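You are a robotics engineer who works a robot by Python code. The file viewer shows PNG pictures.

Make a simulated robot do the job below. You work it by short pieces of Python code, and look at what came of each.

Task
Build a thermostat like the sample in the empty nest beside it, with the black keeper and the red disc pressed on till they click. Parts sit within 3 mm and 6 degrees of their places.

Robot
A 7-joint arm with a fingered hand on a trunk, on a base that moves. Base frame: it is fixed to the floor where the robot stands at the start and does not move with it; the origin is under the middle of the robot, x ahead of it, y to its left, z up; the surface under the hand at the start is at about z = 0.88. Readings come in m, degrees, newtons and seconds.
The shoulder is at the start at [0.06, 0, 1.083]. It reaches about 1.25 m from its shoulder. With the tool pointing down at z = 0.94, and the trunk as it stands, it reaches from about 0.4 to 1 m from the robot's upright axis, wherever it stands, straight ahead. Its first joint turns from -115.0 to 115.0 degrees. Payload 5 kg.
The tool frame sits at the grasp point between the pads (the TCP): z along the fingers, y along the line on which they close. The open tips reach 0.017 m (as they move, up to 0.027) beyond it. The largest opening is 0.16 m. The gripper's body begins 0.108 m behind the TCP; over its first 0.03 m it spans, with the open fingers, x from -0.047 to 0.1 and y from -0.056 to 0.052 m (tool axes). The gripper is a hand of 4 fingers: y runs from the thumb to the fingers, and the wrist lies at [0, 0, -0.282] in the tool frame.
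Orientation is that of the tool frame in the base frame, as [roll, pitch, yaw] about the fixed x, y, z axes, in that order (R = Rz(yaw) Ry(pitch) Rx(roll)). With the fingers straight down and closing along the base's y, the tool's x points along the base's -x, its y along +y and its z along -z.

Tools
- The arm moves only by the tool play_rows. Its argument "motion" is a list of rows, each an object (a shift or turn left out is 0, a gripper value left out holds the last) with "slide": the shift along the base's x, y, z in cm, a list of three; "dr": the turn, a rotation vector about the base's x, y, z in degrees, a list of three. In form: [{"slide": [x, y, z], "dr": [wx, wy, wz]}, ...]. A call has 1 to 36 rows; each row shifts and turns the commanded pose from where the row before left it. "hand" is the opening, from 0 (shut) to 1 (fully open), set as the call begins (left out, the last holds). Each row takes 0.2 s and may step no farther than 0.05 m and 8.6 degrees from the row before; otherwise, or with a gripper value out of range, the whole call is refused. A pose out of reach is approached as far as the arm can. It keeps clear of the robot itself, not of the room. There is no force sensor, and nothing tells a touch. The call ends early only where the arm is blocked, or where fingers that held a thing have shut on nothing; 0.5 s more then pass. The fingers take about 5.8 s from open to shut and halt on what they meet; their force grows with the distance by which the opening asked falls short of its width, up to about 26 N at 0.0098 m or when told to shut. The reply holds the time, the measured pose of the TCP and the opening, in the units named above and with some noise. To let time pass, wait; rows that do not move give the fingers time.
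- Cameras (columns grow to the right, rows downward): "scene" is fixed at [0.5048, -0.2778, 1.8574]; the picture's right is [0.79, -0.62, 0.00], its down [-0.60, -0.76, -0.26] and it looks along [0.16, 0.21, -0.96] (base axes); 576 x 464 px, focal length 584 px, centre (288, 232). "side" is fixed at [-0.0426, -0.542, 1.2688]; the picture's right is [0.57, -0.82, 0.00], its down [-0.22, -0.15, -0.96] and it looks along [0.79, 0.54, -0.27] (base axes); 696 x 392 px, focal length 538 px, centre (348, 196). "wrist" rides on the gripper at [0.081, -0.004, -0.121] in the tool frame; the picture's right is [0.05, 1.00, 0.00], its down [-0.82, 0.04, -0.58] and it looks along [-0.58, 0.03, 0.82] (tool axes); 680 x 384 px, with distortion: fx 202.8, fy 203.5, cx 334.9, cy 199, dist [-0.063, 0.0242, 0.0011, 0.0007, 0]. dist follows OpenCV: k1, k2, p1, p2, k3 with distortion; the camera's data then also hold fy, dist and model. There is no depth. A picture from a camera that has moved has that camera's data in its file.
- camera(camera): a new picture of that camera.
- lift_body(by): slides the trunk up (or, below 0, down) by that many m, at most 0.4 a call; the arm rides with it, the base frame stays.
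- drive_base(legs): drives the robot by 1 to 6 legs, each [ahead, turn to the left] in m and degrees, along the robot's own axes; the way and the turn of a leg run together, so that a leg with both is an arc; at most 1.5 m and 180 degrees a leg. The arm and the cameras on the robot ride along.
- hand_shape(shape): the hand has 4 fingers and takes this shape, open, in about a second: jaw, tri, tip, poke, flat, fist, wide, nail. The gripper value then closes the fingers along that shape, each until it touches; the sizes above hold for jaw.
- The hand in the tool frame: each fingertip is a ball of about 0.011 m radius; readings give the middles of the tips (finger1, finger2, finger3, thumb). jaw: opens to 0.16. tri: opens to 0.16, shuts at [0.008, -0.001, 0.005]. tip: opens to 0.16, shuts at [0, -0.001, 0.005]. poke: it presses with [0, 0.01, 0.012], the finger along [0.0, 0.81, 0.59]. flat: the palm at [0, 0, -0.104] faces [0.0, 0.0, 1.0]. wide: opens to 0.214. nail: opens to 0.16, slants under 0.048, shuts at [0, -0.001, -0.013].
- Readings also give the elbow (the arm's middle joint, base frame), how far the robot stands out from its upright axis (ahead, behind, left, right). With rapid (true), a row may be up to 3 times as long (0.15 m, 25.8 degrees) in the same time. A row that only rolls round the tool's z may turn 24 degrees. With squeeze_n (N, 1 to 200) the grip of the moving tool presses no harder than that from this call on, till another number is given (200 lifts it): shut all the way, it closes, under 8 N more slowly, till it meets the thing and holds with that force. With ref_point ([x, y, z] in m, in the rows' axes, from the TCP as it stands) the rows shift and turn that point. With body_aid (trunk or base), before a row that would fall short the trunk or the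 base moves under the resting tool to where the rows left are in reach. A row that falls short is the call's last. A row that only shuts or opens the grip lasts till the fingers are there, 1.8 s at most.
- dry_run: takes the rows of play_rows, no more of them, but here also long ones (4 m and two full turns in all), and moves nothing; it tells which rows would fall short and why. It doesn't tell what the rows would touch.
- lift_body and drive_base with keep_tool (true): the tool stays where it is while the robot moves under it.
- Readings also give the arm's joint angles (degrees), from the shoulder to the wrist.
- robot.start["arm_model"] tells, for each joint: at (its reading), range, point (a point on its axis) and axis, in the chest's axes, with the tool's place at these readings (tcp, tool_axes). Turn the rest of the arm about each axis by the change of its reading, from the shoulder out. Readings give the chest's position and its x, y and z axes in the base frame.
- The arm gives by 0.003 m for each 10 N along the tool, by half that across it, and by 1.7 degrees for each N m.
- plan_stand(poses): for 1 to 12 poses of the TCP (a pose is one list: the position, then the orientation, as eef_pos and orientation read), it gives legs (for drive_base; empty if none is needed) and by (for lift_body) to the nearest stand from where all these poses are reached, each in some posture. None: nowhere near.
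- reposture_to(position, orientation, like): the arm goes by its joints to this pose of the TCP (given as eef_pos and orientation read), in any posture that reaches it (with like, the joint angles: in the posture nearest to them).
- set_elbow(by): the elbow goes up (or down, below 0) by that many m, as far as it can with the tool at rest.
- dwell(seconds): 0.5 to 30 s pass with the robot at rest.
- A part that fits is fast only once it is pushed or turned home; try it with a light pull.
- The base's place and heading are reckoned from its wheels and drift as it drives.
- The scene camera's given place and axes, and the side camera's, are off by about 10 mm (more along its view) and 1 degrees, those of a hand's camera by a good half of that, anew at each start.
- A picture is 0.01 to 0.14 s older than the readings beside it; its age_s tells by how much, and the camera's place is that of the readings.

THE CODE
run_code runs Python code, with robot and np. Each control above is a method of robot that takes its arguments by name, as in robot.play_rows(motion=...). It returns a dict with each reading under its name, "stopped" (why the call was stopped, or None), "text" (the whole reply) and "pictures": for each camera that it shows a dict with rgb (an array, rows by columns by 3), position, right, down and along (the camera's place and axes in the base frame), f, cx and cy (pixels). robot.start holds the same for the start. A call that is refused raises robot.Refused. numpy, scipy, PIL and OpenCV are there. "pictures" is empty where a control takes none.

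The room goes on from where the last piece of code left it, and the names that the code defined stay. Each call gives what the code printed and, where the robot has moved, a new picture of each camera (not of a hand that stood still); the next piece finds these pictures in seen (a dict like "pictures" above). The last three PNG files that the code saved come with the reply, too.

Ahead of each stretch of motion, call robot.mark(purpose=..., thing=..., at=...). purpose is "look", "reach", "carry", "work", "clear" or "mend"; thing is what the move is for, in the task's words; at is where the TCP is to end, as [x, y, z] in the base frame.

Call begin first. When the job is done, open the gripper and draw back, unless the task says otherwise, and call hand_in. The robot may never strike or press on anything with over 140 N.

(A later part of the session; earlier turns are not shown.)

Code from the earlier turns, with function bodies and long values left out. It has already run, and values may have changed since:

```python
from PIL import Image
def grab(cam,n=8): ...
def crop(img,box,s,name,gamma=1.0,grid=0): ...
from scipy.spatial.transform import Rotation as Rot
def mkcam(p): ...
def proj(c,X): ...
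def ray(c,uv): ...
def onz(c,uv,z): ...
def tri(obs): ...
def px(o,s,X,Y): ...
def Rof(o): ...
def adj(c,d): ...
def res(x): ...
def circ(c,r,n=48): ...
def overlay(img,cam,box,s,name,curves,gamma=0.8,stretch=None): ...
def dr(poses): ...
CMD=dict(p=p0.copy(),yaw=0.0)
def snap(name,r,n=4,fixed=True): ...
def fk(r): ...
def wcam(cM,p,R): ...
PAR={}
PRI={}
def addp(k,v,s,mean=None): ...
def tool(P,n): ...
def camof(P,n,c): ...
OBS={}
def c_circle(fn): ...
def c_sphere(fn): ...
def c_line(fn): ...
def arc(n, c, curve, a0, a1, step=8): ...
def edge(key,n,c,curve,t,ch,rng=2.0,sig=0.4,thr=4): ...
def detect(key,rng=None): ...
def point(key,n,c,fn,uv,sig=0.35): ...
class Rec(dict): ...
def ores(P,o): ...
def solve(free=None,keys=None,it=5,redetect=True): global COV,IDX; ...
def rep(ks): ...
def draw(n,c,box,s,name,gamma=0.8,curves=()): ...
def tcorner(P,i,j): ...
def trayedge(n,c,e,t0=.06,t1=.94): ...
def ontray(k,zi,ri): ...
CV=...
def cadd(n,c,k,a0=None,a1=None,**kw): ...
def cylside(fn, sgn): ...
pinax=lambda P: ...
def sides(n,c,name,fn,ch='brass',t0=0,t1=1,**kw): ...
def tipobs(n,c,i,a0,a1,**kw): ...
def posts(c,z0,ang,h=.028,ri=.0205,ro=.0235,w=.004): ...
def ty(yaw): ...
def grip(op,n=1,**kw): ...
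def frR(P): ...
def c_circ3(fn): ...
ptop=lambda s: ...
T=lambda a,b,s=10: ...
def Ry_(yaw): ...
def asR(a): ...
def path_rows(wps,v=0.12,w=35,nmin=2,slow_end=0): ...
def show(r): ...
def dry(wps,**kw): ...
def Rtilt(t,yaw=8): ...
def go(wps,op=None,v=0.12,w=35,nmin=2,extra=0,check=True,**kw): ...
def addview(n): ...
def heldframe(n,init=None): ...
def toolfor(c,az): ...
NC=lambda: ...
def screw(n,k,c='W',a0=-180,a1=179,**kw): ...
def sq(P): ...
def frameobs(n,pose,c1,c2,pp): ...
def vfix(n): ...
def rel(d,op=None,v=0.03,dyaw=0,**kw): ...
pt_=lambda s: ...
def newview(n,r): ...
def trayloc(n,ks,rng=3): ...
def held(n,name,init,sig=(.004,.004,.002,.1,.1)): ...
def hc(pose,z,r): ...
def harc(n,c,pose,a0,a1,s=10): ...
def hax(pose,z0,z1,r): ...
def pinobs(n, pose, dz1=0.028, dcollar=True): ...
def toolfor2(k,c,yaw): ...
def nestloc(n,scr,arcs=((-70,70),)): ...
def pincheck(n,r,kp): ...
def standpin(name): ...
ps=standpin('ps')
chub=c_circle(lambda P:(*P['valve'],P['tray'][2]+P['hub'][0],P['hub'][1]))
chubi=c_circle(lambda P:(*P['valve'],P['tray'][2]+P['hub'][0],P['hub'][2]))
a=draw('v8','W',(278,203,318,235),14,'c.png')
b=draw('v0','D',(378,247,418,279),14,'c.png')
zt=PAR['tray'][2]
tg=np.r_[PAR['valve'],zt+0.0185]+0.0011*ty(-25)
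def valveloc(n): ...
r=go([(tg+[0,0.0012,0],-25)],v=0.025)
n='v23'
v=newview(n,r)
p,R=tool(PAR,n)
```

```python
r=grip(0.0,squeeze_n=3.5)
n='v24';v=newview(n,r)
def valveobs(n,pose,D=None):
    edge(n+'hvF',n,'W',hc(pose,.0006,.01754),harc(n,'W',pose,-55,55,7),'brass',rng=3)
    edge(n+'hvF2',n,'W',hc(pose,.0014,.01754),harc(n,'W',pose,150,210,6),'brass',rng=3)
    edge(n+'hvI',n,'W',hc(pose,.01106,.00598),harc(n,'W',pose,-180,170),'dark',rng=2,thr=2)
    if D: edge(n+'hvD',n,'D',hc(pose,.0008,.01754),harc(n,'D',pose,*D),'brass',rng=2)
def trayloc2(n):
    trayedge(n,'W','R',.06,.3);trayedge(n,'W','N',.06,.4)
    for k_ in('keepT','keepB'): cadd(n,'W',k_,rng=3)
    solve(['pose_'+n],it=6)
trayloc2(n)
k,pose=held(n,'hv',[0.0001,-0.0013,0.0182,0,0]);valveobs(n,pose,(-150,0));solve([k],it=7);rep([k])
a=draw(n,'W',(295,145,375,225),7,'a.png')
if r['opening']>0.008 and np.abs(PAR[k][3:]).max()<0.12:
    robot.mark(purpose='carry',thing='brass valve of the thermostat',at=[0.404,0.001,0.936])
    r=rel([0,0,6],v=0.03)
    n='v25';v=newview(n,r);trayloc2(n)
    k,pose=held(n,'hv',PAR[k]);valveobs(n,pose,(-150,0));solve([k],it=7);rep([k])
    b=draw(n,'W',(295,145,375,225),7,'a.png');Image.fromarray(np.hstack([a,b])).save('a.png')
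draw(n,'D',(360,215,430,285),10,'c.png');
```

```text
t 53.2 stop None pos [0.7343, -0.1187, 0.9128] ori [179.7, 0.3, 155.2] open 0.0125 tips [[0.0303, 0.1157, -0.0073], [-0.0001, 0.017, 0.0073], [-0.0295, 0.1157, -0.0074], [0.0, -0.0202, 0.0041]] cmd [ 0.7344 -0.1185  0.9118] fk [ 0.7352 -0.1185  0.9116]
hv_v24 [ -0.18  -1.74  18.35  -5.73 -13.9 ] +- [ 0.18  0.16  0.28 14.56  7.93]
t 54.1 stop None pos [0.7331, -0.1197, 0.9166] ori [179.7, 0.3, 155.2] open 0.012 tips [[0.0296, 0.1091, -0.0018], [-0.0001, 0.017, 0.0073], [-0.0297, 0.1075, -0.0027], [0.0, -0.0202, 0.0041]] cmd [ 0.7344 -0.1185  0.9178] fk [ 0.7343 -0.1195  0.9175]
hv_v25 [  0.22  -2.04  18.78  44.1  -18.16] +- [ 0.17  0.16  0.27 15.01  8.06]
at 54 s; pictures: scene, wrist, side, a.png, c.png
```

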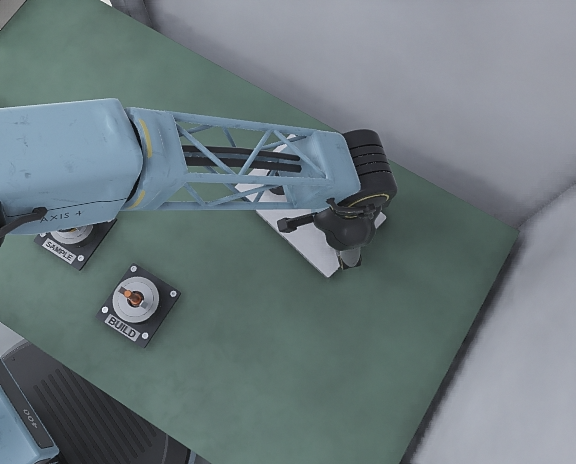

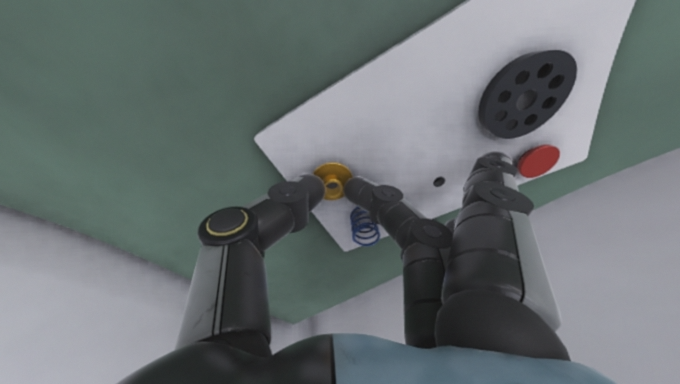

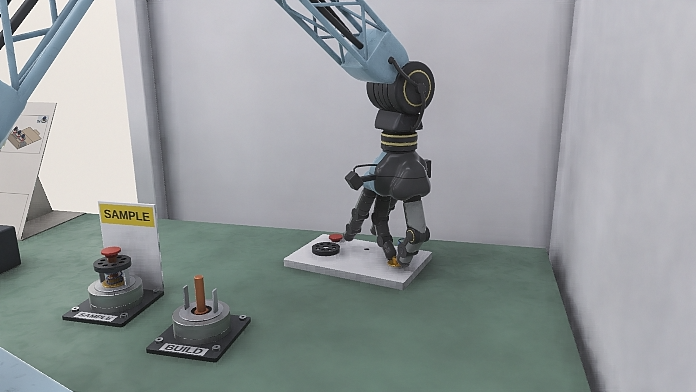

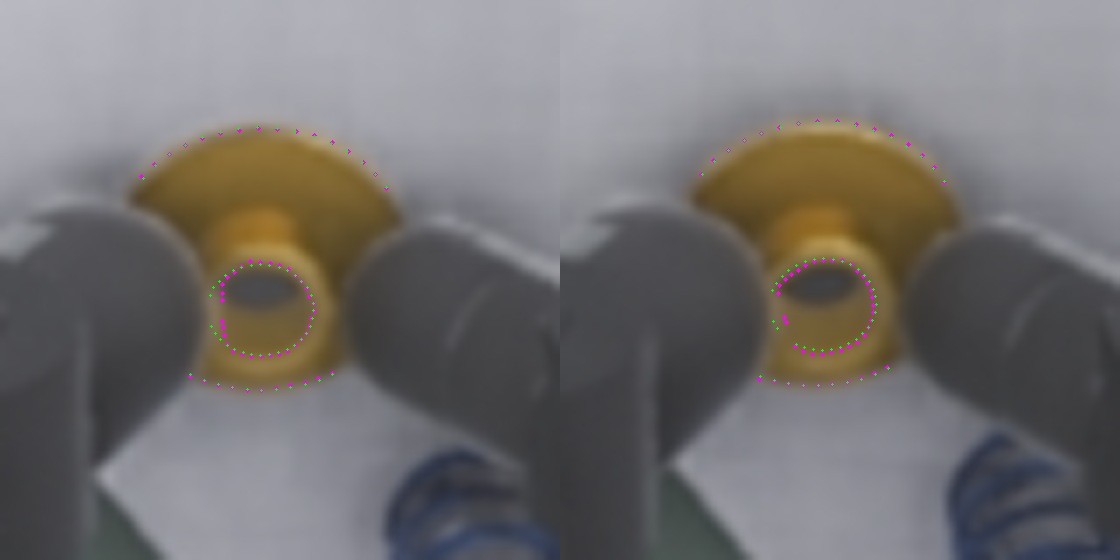

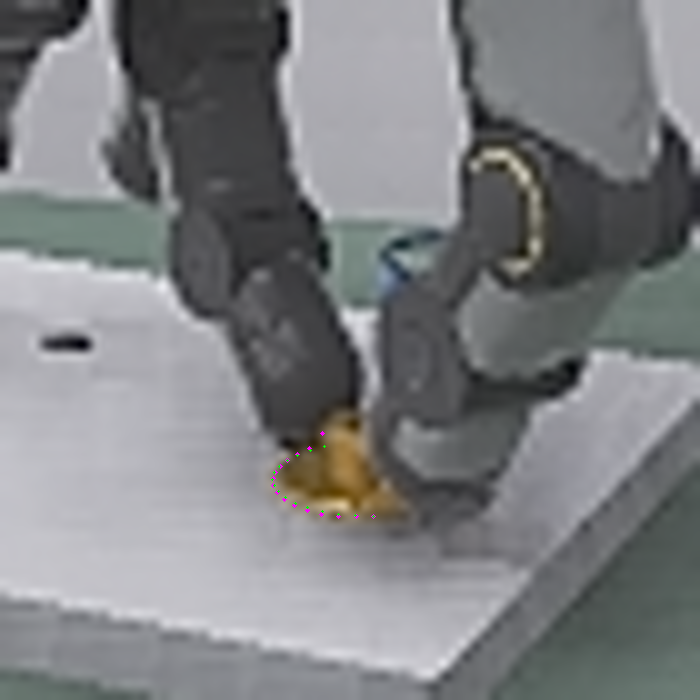

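```python
kp=k
r=go([toolfor2(kp,(0.715,-0.120,0.907),-26),toolfor2(kp,(0.55,-0.055,0.905),-52)],v=0.14)
n='v26';v=newview(n,r)
k,pose=held(n,'hv',PAR[kp]);valveobs(n,pose,(-150,-60));solve([k],it=7);rep([k])
a=draw('v25','W',(295,145,375,225),7,'a.png');b=draw(n,'W',(295,145,375,225),7,'a.png');Image.fromarray(np.hstack([a,b])).save('a.png')
draw(n,'D',(260,245,340,315),10,'c.png');
```

```text
t 56.7 stop None pos [0.5501, -0.0573, 0.9244] ori [177.5, -0.9, 128.2] open 0.0119 tips [[0.0296, 0.1091, -0.0018], [-0.0001, 0.017, 0.0073], [-0.0297, 0.1075, -0.0027], [0.0, -0.0192, 0.0037]] cmd [ 0.5513 -0.0547  0.9238] fk [ 0.5519 -0.0578  0.9242]
hv_v26 [  0.99  -2.12  17.29  76.98 -13.79] +- [ 0.17  0.18  0.3  18.33  7.83]
at 57 s; pictures: scene, wrist, side, a.png, c.png
```

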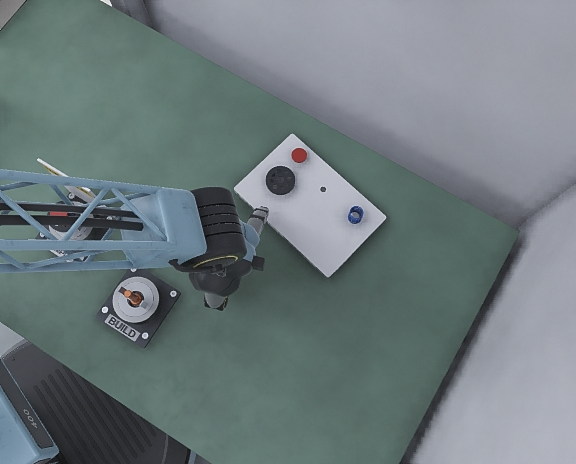

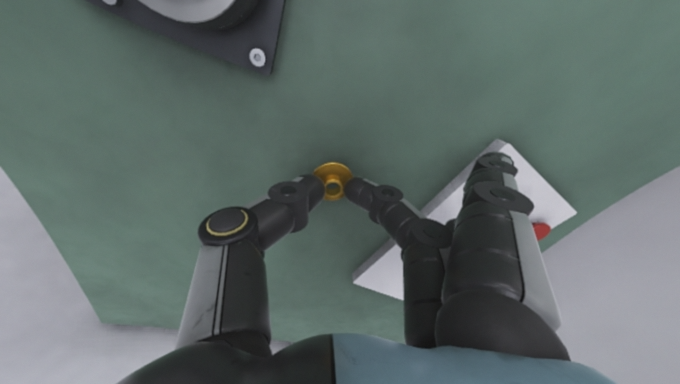

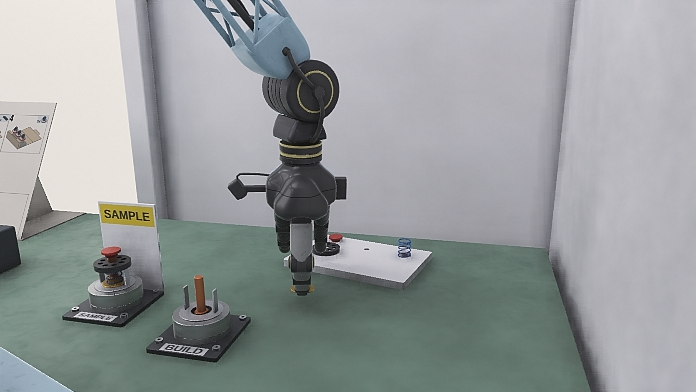

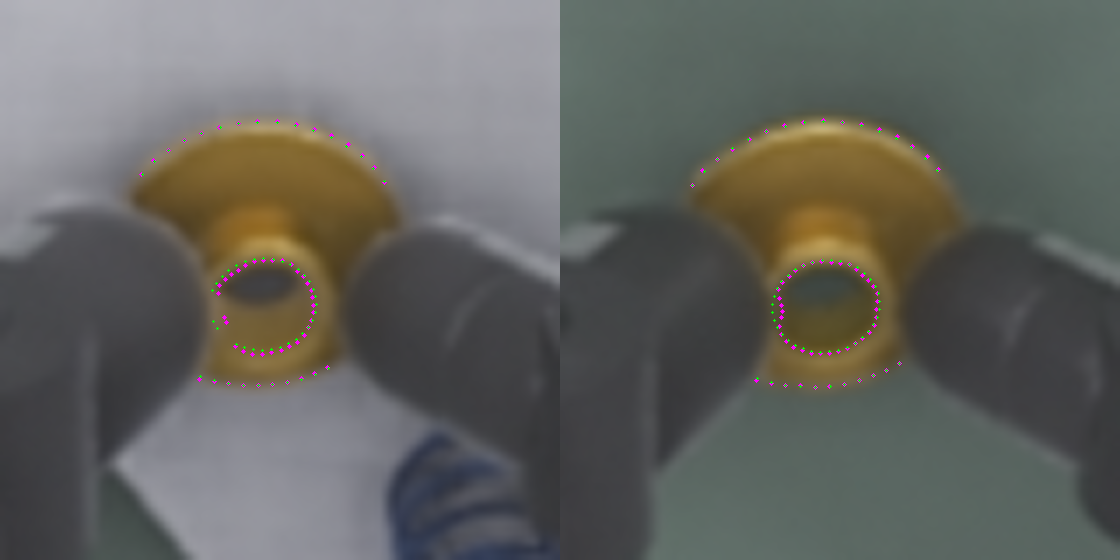

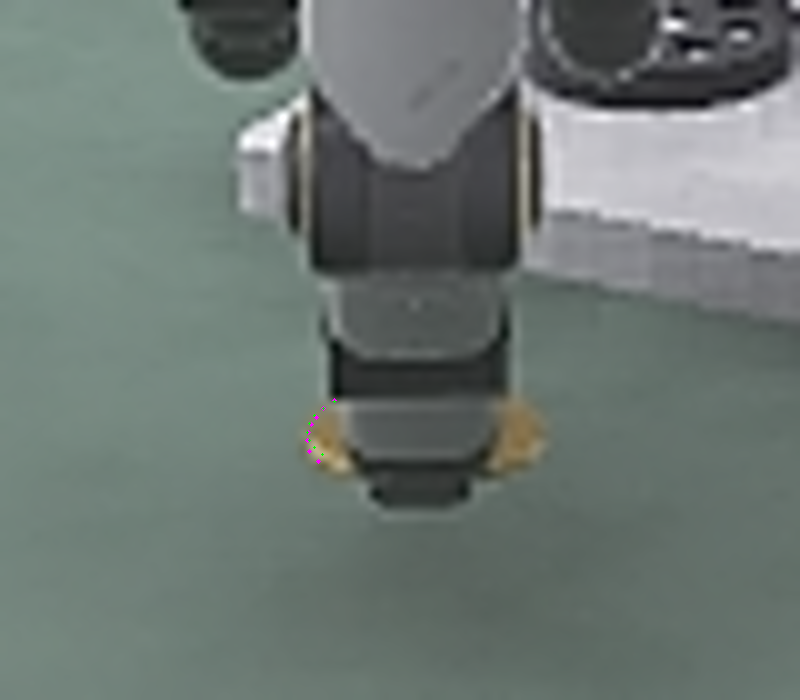

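```python
PAR[k][:]=[0.0003,-0.0021,0.0186,0.07,-0.015];OBS.pop('v26hvD');kp=k
PT=PAR['ps'][:3]+[0,0,.0602]
CMD['p']=CMD['p']+[0,-0.0008,0]
r=go([toolfor2(kp,(0.485,-0.025,0.982),-68),toolfor2(kp,(0.415,-0.002,0.984),-80),toolfor2(kp,PT+[0,0,0.007],-80)],v=0.11,extra=1)
def valvecheck(n,r,kp):
    v=newview(n,r);nestloc(n,['bNL','bFL']);cadd(n,'W','fsH',40,110);cadd(n,'W','fsH',-110,-50)
    k,pose=held(n,'hv',PAR[kp],sig=(.002,.002,.001,.06,.06));valveobs(n,pose,(20,140));solve([k,'pose_'+n],it=7);rep([k]);c,Rp=pose(PAR)
    print('base-pin top',c-PT,Rp[:,2],'tool-cmd',tool(PAR,n)[0]-CMD['p'],r['joint angles'])
    cv=[circ(PT,.0055)]
    draw(n,'W',(275,100,395,220),7,'a.png');draw(n,'D',(165,245,235,315),10,'c.png',curves=cv);return k,pose
k,pose=valvecheck('v27',r,kp)
```

```text
t 59.3 stop None pos [0.4056, 0.0006, 0.9915] ori [175.9, -0.5, 100.2] open 0.0119 tips [[0.0296, 0.1091, -0.0018], [-0.0001, 0.017, 0.0073], [-0.0297, 0.1075, -0.0027], [0.0, -0.0192, 0.0037]] cmd [0.4045 0.0003 0.9914] fk [0.4069 0.0009 0.9912]
hv_v27 [ 0.08 -1.97 18.94 56.68 -8.59] +- [ 0.23  0.14  0.36 13.57  9.67]
base-pin top [ 0.0023 -0.0007  0.0064] [-0.0146 -0.0032  0.9999] tool-cmd [ 0.002  -0.0004 -0.0002] [-24.6, -8.7, -23.6, 143.7, -3.7, 40.3, -6.3]
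at 59 s; pictures: scene, wrist, side, a.png, c.png
```

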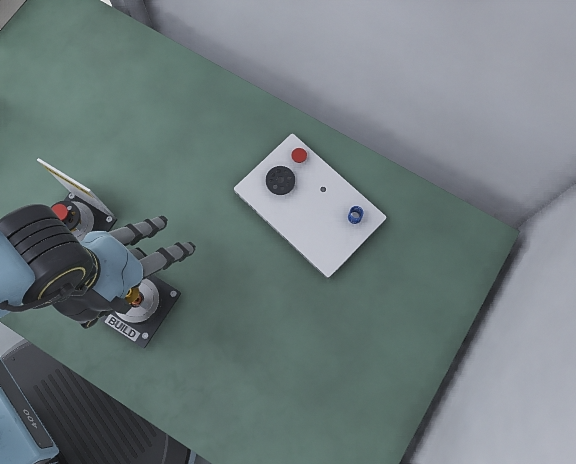

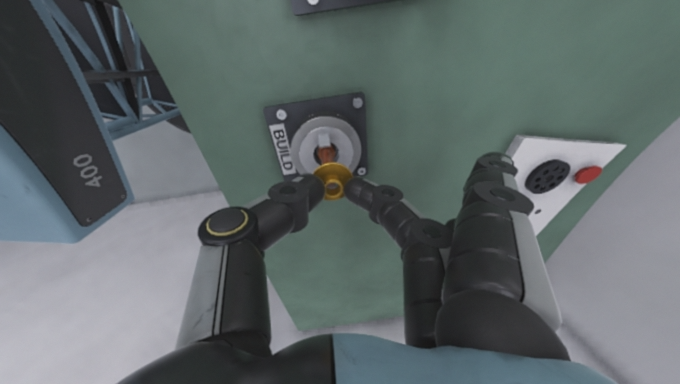

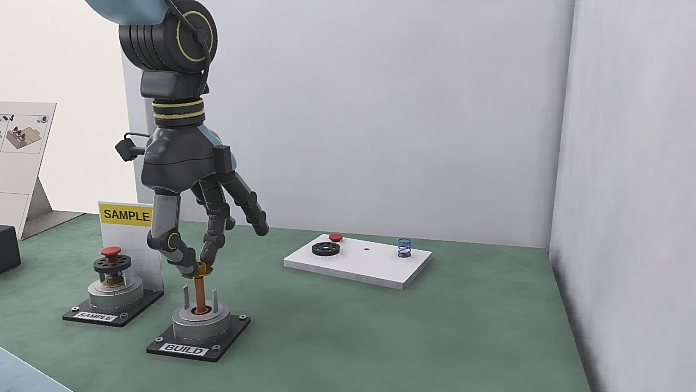

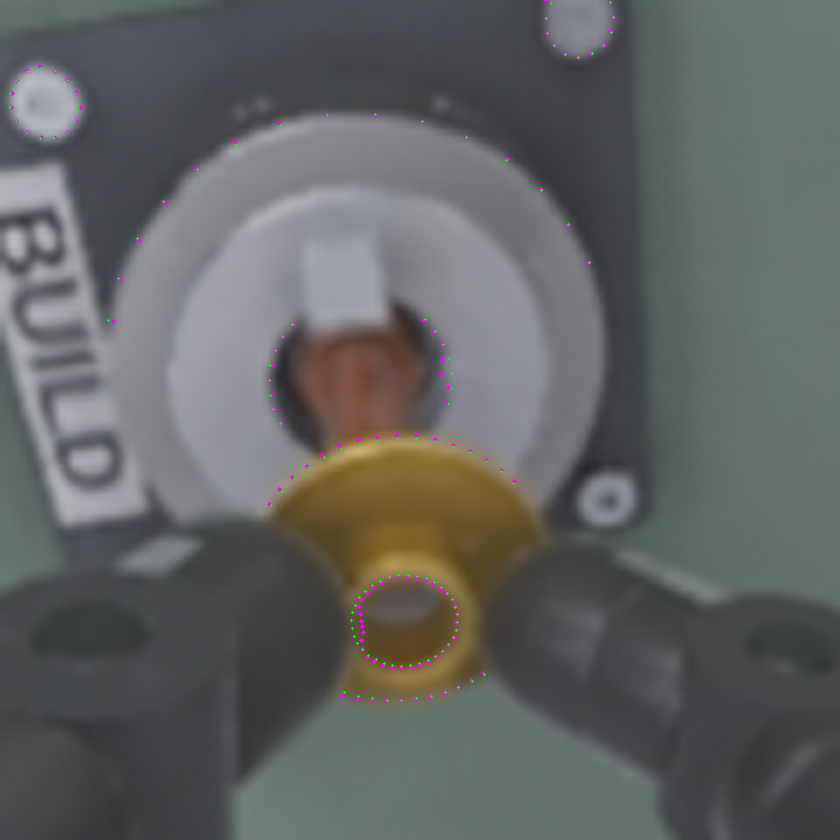

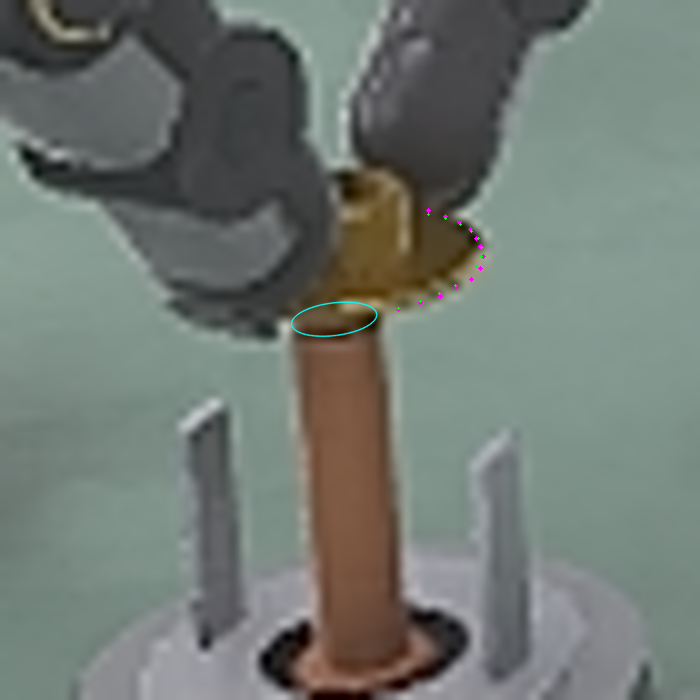

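```python
r=rel([-1.8,0.5,-5],v=0.015)
k,pose=valvecheck('v28',r,k)
```

```text
t 60.2 stop None pos [0.4032, -0.0003, 0.9868] ori [175.9, -0.6, 100.2] open 0.0119 tips [[0.0296, 0.1091, -0.0018], [-0.0001, 0.017, 0.0073], [-0.0297, 0.1075, -0.0027], [0.0, -0.0192, 0.0037]] cmd [0.4027 0.0008 0.9864] fk [0.4037 0.0002 0.9865]
hv_v28 [  0.13  -1.86  18.91  35.55 -11.95] +- [ 0.22  0.14  0.35 14.18  9.96]
base-pin top [-0.0007 -0.0006  0.0015] [-0.0355 -0.0058  0.9994] tool-cmd [ 0.0008 -0.0009 -0.0002] [-24.5, -8.5, -23.7, 144.3, -3.6, 39.6, -6.5]
at 60 s; pictures: scene, wrist, side, a.png, c.png
```

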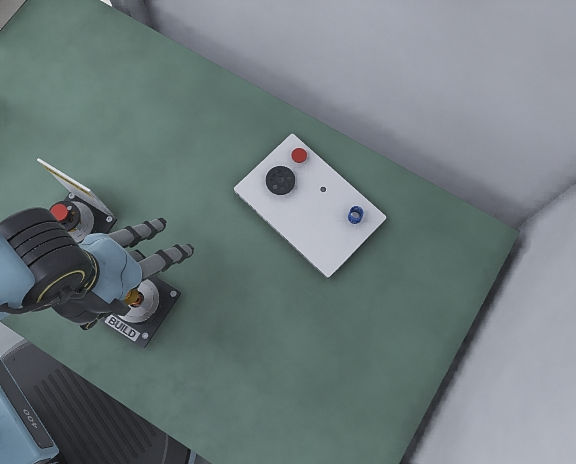

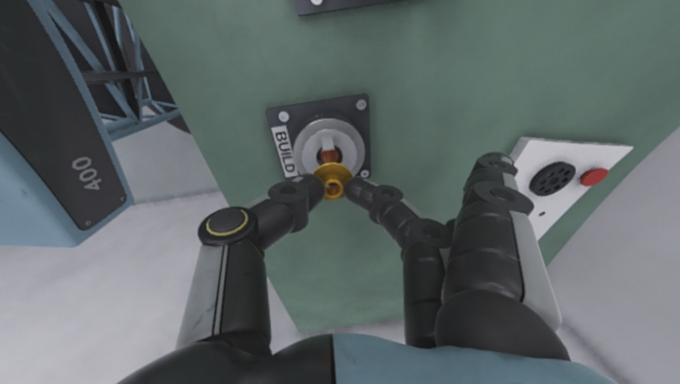

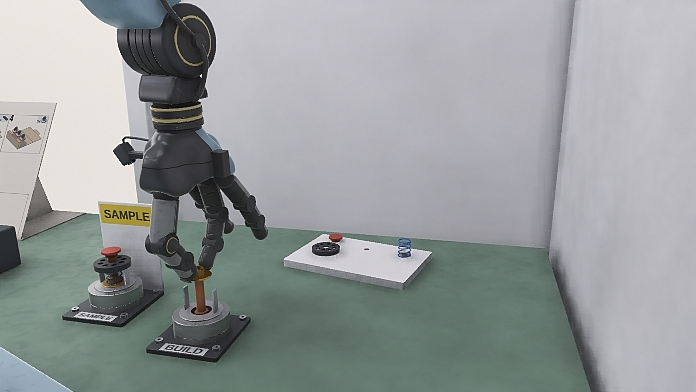

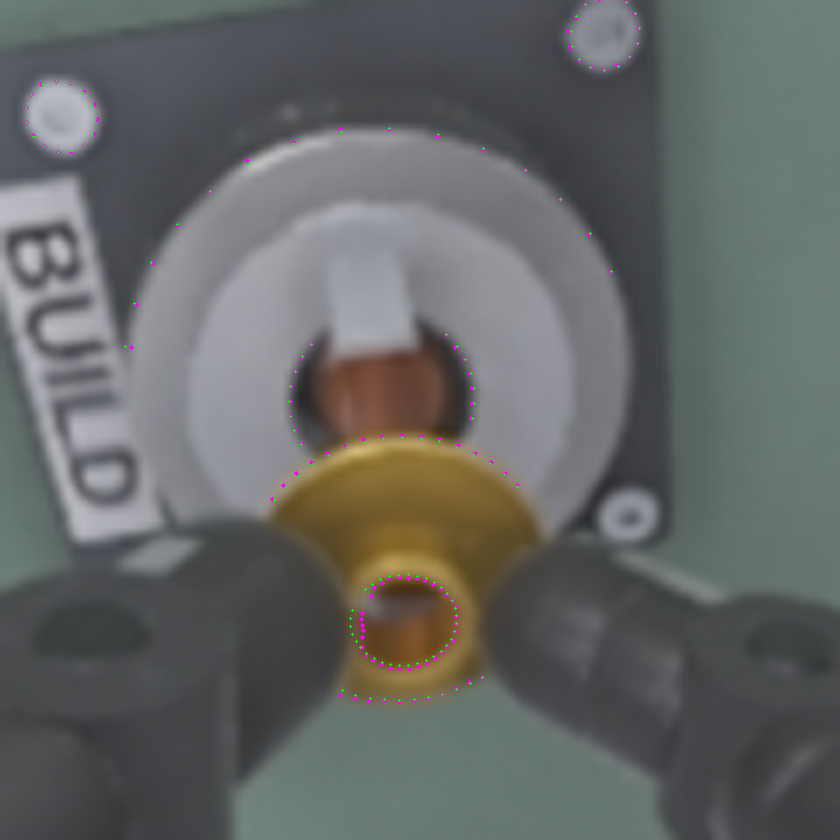

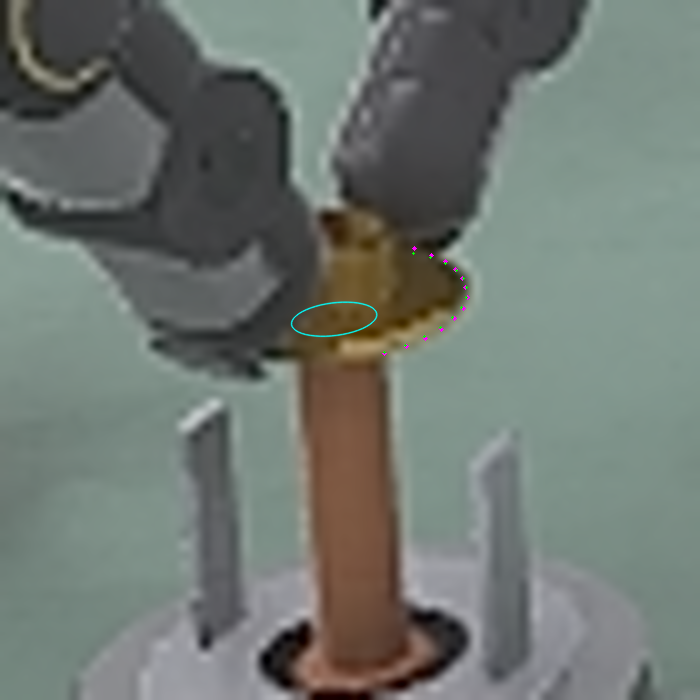

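```python
def valveobs(n,pose,D=None):
    edge(n+'hvF',n,'W',hc(pose,.0006,.01754),harc(n,'W',pose,-55,55,7),'brass',rng=3)
    edge(n+'hvF2',n,'W',hc(pose,.0014,.01754),harc(n,'W',pose,150,210,6),'brass',rng=3)
    edge(n+'hvI',n,'W',hc(pose,.01106,.00598),harc(n,'W',pose,-180,20),'dark',rng=2,thr=2)
    if D: edge(n+'hvD',n,'D',hc(pose,.0008,.01754),harc(n,'D',pose,*D),'brass',rng=2)
c0=CMD['p'].copy()
r=go([(c0+[0.0005,0.0006,0],CMD['R']),(c0+[0.0005,0.0006,-0.0065],CMD['R'])],v=0.012)
k,pose=valvecheck('v29',r,k)
```

```text
t 61.7 stop None pos [0.4025, 0.0005, 0.9794] ori [176.0, -0.6, 100.2] open 0.0119 tips [[0.0296, 0.1091, -0.0018], [-0.0001, 0.017, 0.0073], [-0.0297, 0.1075, -0.0027], [0.0, -0.0192, 0.0037]] cmd [0.4032 0.0014 0.9799] fk [0.4032 0.0009 0.9793]
hv_v29 [  0.1   -1.8   18.93  36.07 -13.72] +- [ 0.22  0.15  0.34 14.3   9.15]
base-pin top [-0.0008 -0.0004 -0.0053] [-0.0339 -0.0033  0.9994] tool-cmd [ 0.0002 -0.0013 -0.0005] [-24.6, -7.7, -23.9, 144.8, -3.2, 38.4, -7.0]
at 62 s; pictures: scene, wrist, side, a.png, c.png
```

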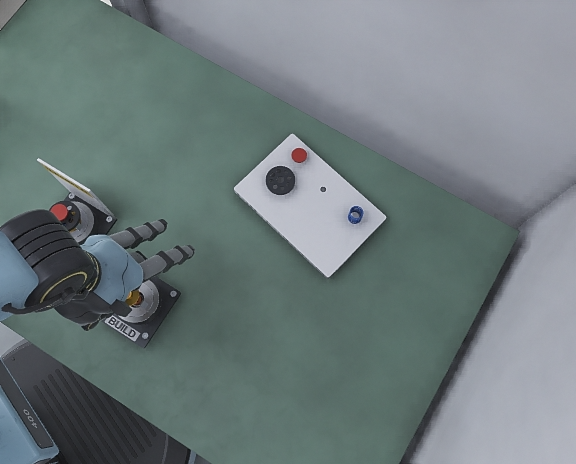

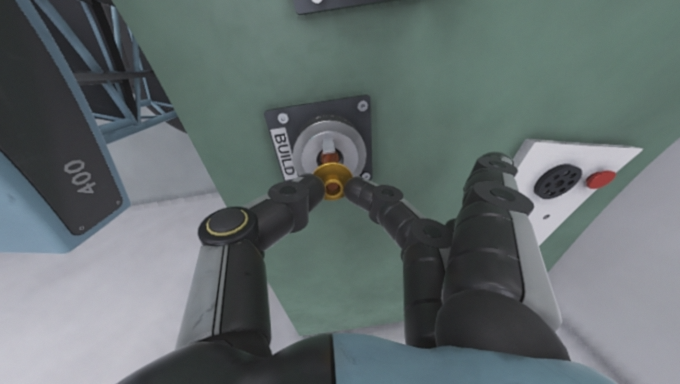

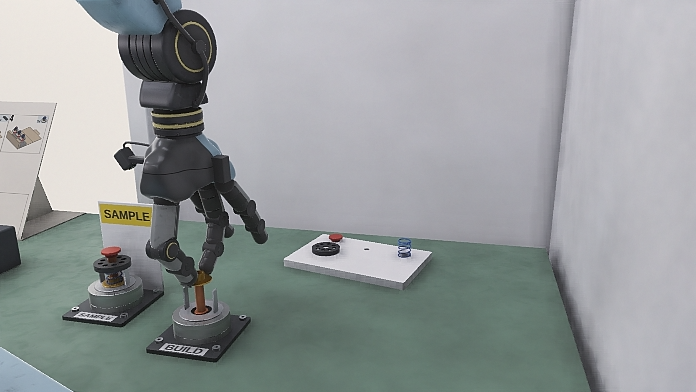

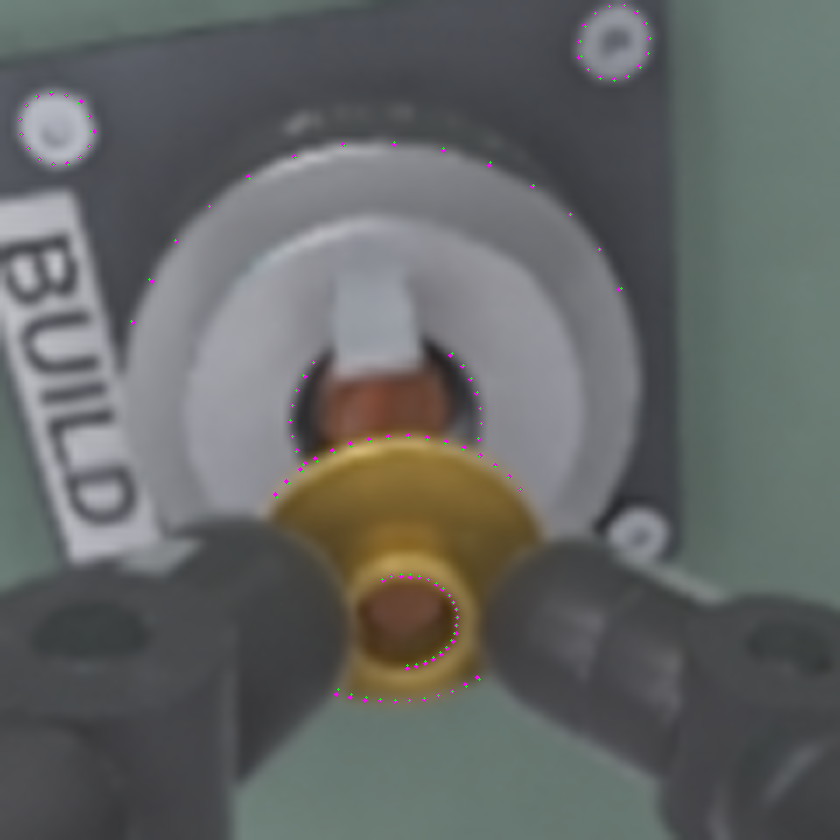

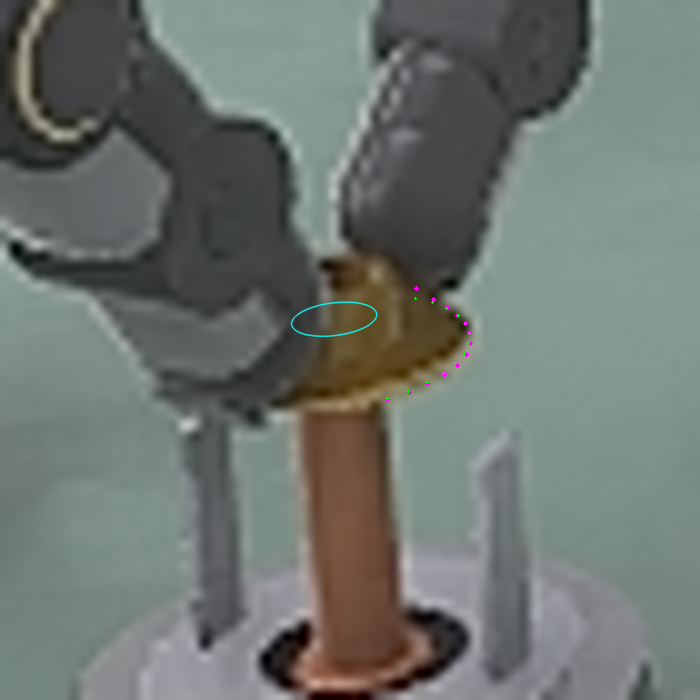

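```python
o=np.array([0.0,0.0012,0])
r=go([toolfor2(k,PT+o+[0,0,-0.008],-79),toolfor2(k,np.r_[PT[:2],0.9190]+o,-76)],v=0.025,w=6)
n='v30';v=newview(n,r);nestloc(n,['bNL','bFL']);kp=k
k,pose=held(n,'hv',PAR[kp],sig=(.002,.002,.002,.06,.06))
edge(n+'hvD',n,'D',hc(pose,.0008,.01754),harc(n,'D',pose,0,60),'brass',rng=2)
c,Rp=pose(PAR);print(c,tool(PAR,n)[0]-CMD['p'],r['joint angles'])
cv=[circ(PT,.0055),circ([0,0,.001],.0175)@Rp.T+c]
draw(n,'W',(275,110,395,240),7,'a.png',curves=cv);draw(n,'D',(165,260,240,335),10,'c.png',curves=cv);
```

```text
t 64.5 stop None pos [0.4044, 0.0031, 0.9393] ori [177.8, -0.5, 103.8] open 0.0119 tips [[0.0296, 0.1091, -0.0018], [0.0001, 0.0146, 0.005], [-0.0297, 0.1075, -0.0027], [0.0008, -0.0176, 0.0038]] cmd [0.4047 0.0018 0.938 ] fk [0.4053 0.0021 0.9382]
[0.4033 0.0017 0.9194] [-0.0003 -0.0001  0.0004] [-24.7, -1.1, -25.1, 145.9, 1.1, 33.1, -15.2]
at 65 s; pictures: scene, wrist, side, a.png, c.png
```

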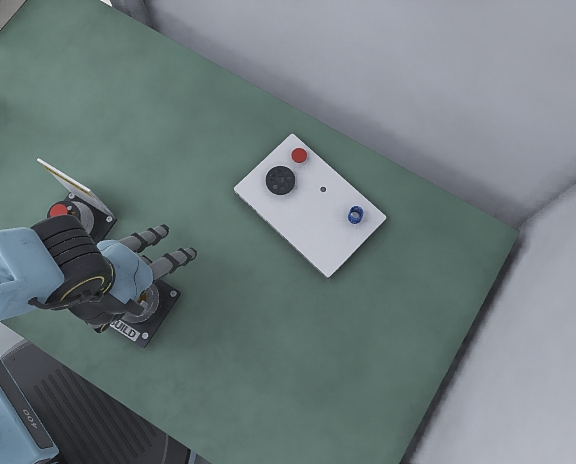

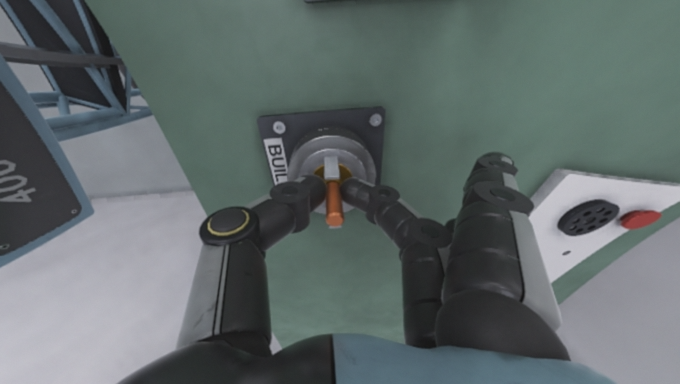

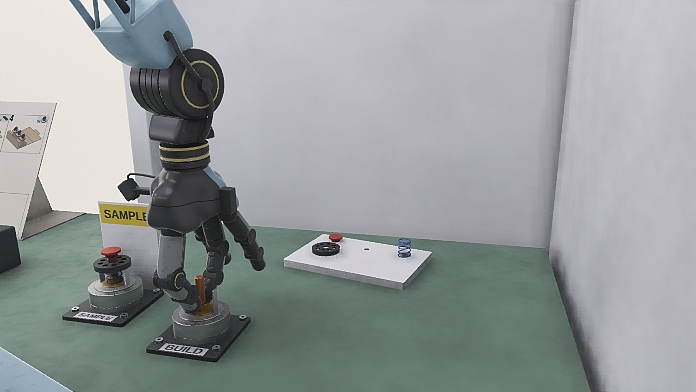

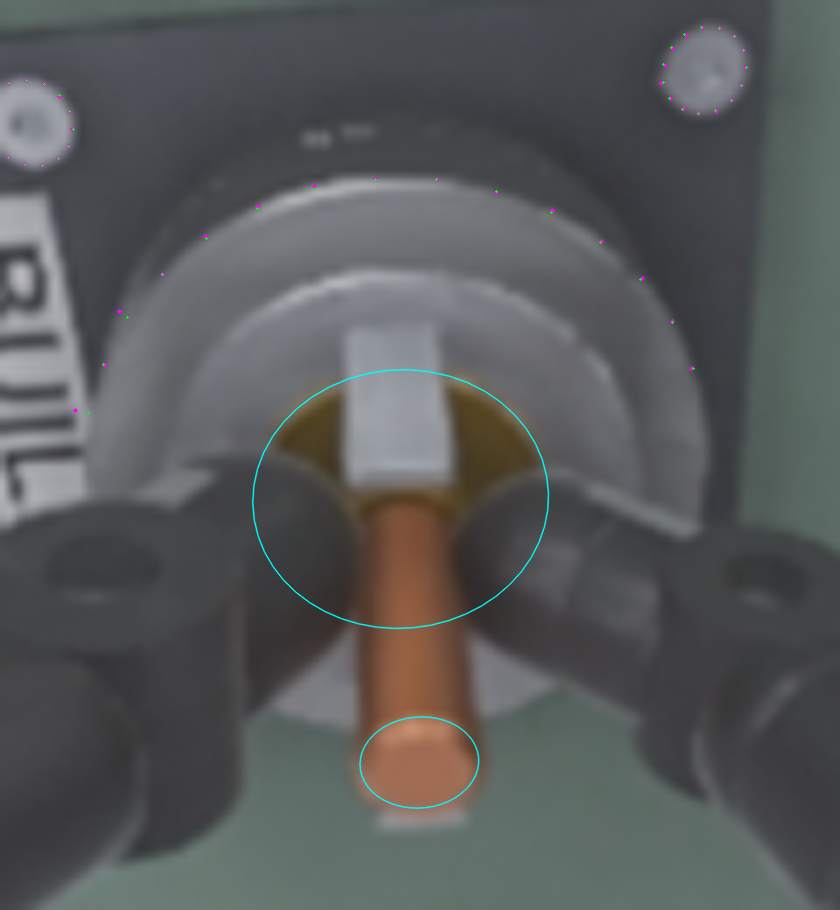

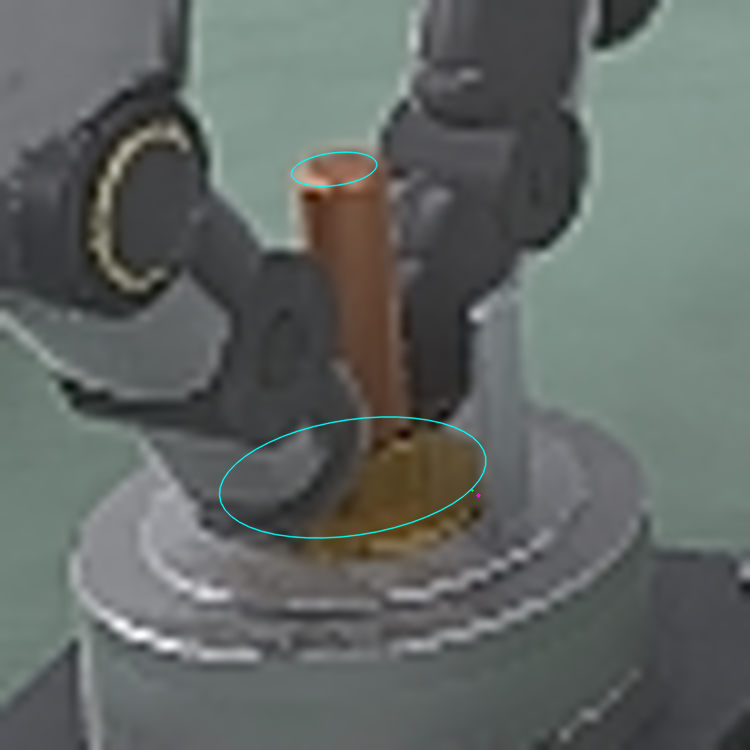

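```python
robot.mark(purpose='clear',thing='brass valve of the thermostat',at=[0.404,0.001,1.0])
r=grip(0.037)
OBS.pop('v30hvD')
n='v31';v=newview(n,r);nestloc(n,['bNL','bFL'])
addp('spring_d',[.031,.012],.002);PAR['spring'][:]=[.7825,-.1092]
CV['spT']=(ontray('spring',0,1),'blue',100,260);CV['spB']=(c_circle(lambda P:(*P['spring'],P['tray'][2]+.0008,P['spring_d'][1])),'blue',-80,80)
for nn,c_ in(('v0','S'),('v0','D'),('v23','W'),('v7','W'),('v6','W')):
    cadd(nn,c_,'spT',rng=2);cadd(nn,c_,'spB',rng=2)
solve(['spring','spring_d'],it=7);rep(['spring','spring_d'])
a=draw('v23','W',(342,200,392,256),9,'a.png');b=draw('v7','W',(285,222,320,262),12,'a.png');c=draw('v0','D',(390,232,420,262),16,'a.png');d=draw('v0','S',(341,200,371,230),16,'a.png')
def mosaic(ims,name):
    H=max(i.shape[0] for i in ims);Image.fromarray(np.hstack([np.pad(i,((0,H-i.shape[0]),(0,4),(0,0))) for i in ims])).save(name)
mosaic([a,b],'a.png');mosaic([c,d],'b.png')
mosaic([draw(n,'W',(275,110,395,240),5,'c.png',curves=[circ(PT,.0055)]),draw(n,'D',(165,260,240,335),8,'c.png',curves=[circ(PT,.0055)])],'c.png')
```

```text
t 66.2 stop None pos [0.4042, 0.0014, 0.9368] ori [177.8, -0.5, 103.8] open 0.0368 tips [[0.0291, 0.1217, -0.0136], [-0.0004, 0.0288, 0.0062], [-0.0305, 0.1221, -0.0126], [-0.0011, -0.0314, 0.0042]] cmd [0.4047 0.0018 0.938 ] fk [0.4053 0.0023 0.9366]
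spring [ 780.73 -108.77] +- [0.13 0.09]
spring_d [30.39 11.69] +- [0.16 0.09]
at 66 s; pictures: scene, wrist, side, a.png, b.png, c.png
```

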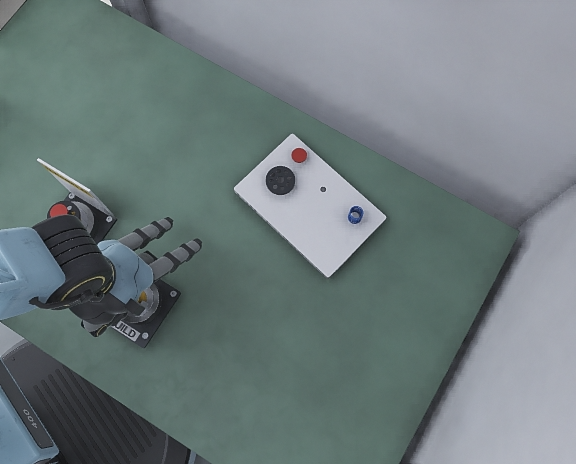

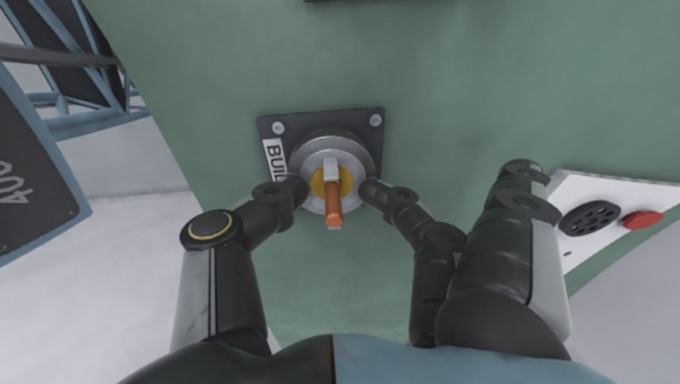

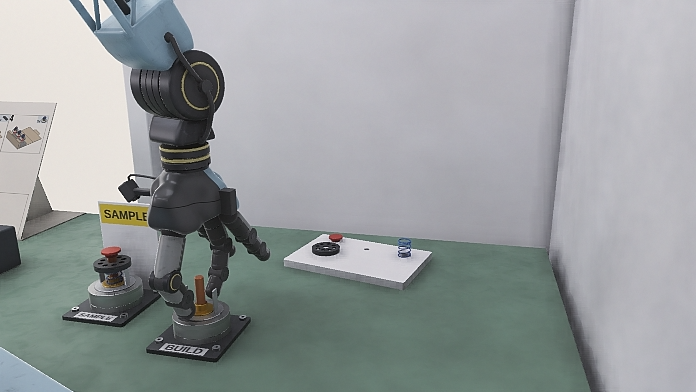

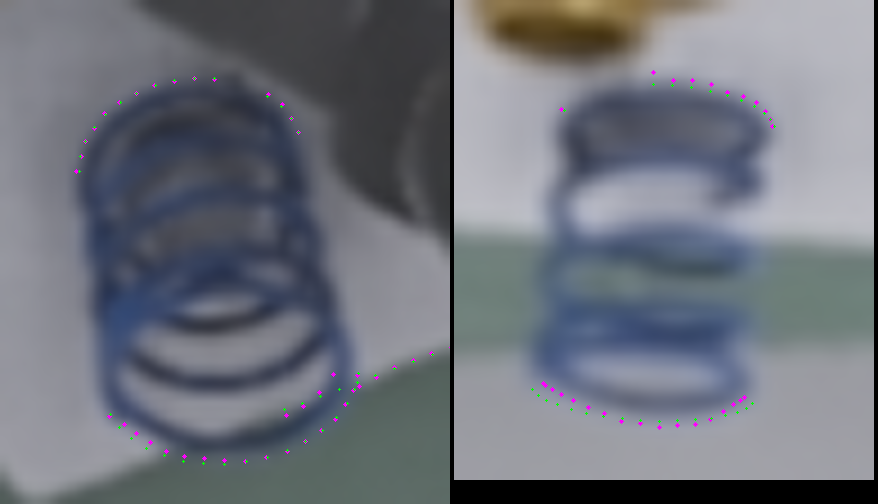

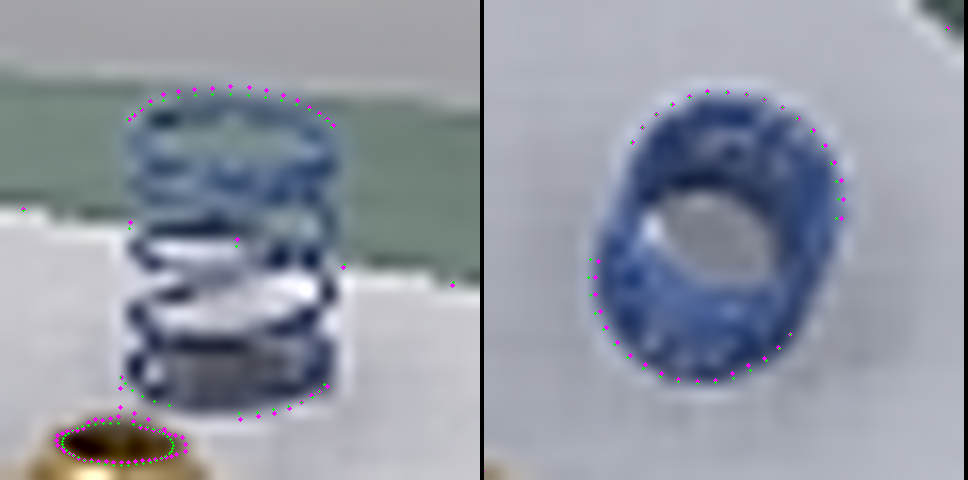

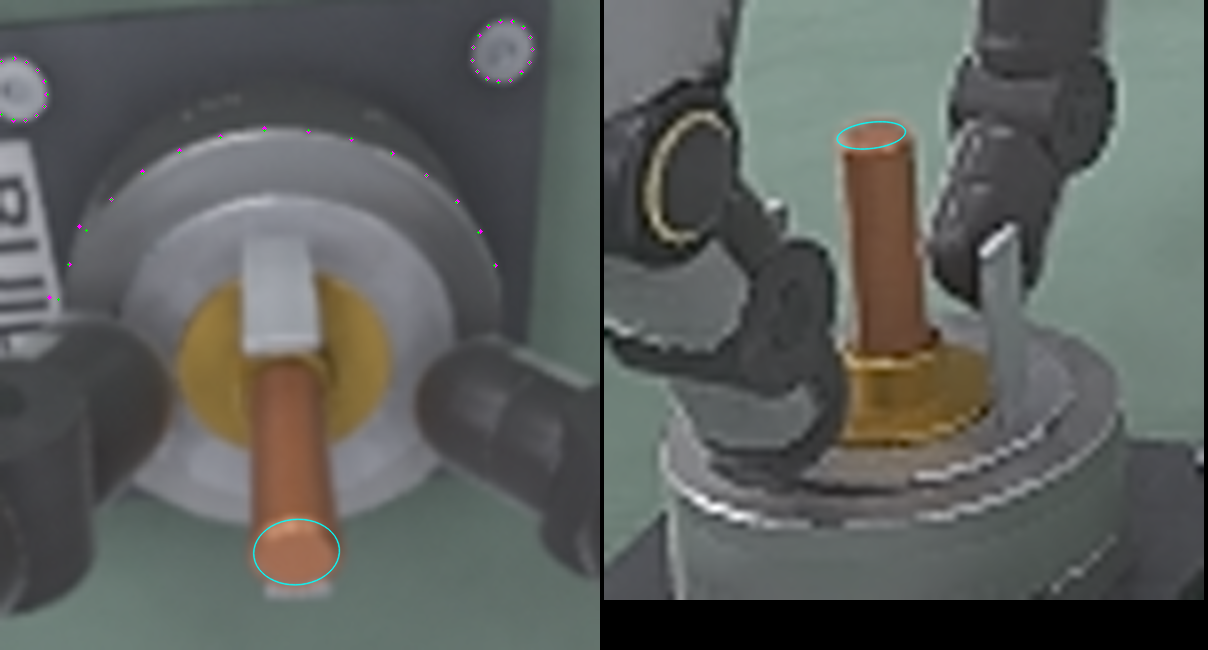

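```python
tg=np.r_[PAR['spring'],zt+0.019+0.0053]+0.0013*ty(-20)
robot.mark(purpose='reach',thing='blue spring of the thermostat',at=[float(a) for a in tg])
r=go([(CMD['p']+[0,0,0.06],-76),((0.46,-0.015,1.01),-68),((0.74,-0.10,0.98),-23),(tg+[0,0,0.04],-20),(tg+[0,0,0.018],-20)],v=0.16,extra=1)
n='v32';v=newview(n,r)
def springloc(n,sp=True):
    trayedge(n,'W','R',.06,.5);trayedge(n,'W','N',.06,.4);trayedge(n,'W','F',.15,.3)
    for k_ in('keepT','keepB','redB'): cadd(n,'W',k_,rng=3)
    if sp: cadd(n,'W','spT',rng=3);cadd(n,'W','spB',rng=3)
    solve(['pose_'+n],it=6)
springloc(n)
ps=standpin('ps2');PRI['ps2'][1][2:]=[.0003,.002,.002];PRI['ps2'][0][:3]=PAR['ps'][:3]
edge('v31psT','v31','W',hc(ps,.0602,.0055),harc('v31','W',ps,90,270),'brass',rng=3);sides('v31','W','psS',hax(ps,.04,.056,.0055),rng=3)
edge(n+'psT',n,'D',hc(ps,.0602,.0055),harc(n,'D',ps,110,250),'red',rng=2);sides(n,'D','psS',hax(ps,.03,.056,.0055),rng=2.5,ch='red');edge(n+'psTS',n,'S',hc(ps,.0602,.0055),harc(n,'S',ps,90,270),'red',rng=2)
solve(['ps2','spring','pose_'+n]);rep(['ps2','ps','spring']);p,R=tool(PAR,n);print(p-CMD['p'])
draw(n,'W',(175,40,555,300),3,'a.png');draw(n,'D',(70,230,250,340),6,'b.png');
```

```text
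t 70.5 stop None pos [0.7825, -0.1083, 0.9349] ori [179.7, 0.2, 159.7] open 0.0369 tips [[0.0304, 0.1243, -0.0146], [-0.0004, 0.0288, 0.0062], [-0.0295, 0.1231, -0.0127], [-0.0011, -0.0314, 0.0042]] cmd [ 0.7812 -0.1075  0.9356] fk [ 0.7817 -0.1081  0.9348]
ps2 [403.79   0.3  905.54   0.13  -0.12] +- [0.11 0.14 0.11 1.97 1.93]
ps [403.58   0.7  905.51   0.54   0.5 ] +- [0.12 0.1  0.13 1.84 1.89]
spring [ 780.72 -108.87] +- [0.08 0.08]
[ 0.0004 -0.0003 -0.0012]
at 71 s; pictures: scene, wrist, side, a.png, b.png
```

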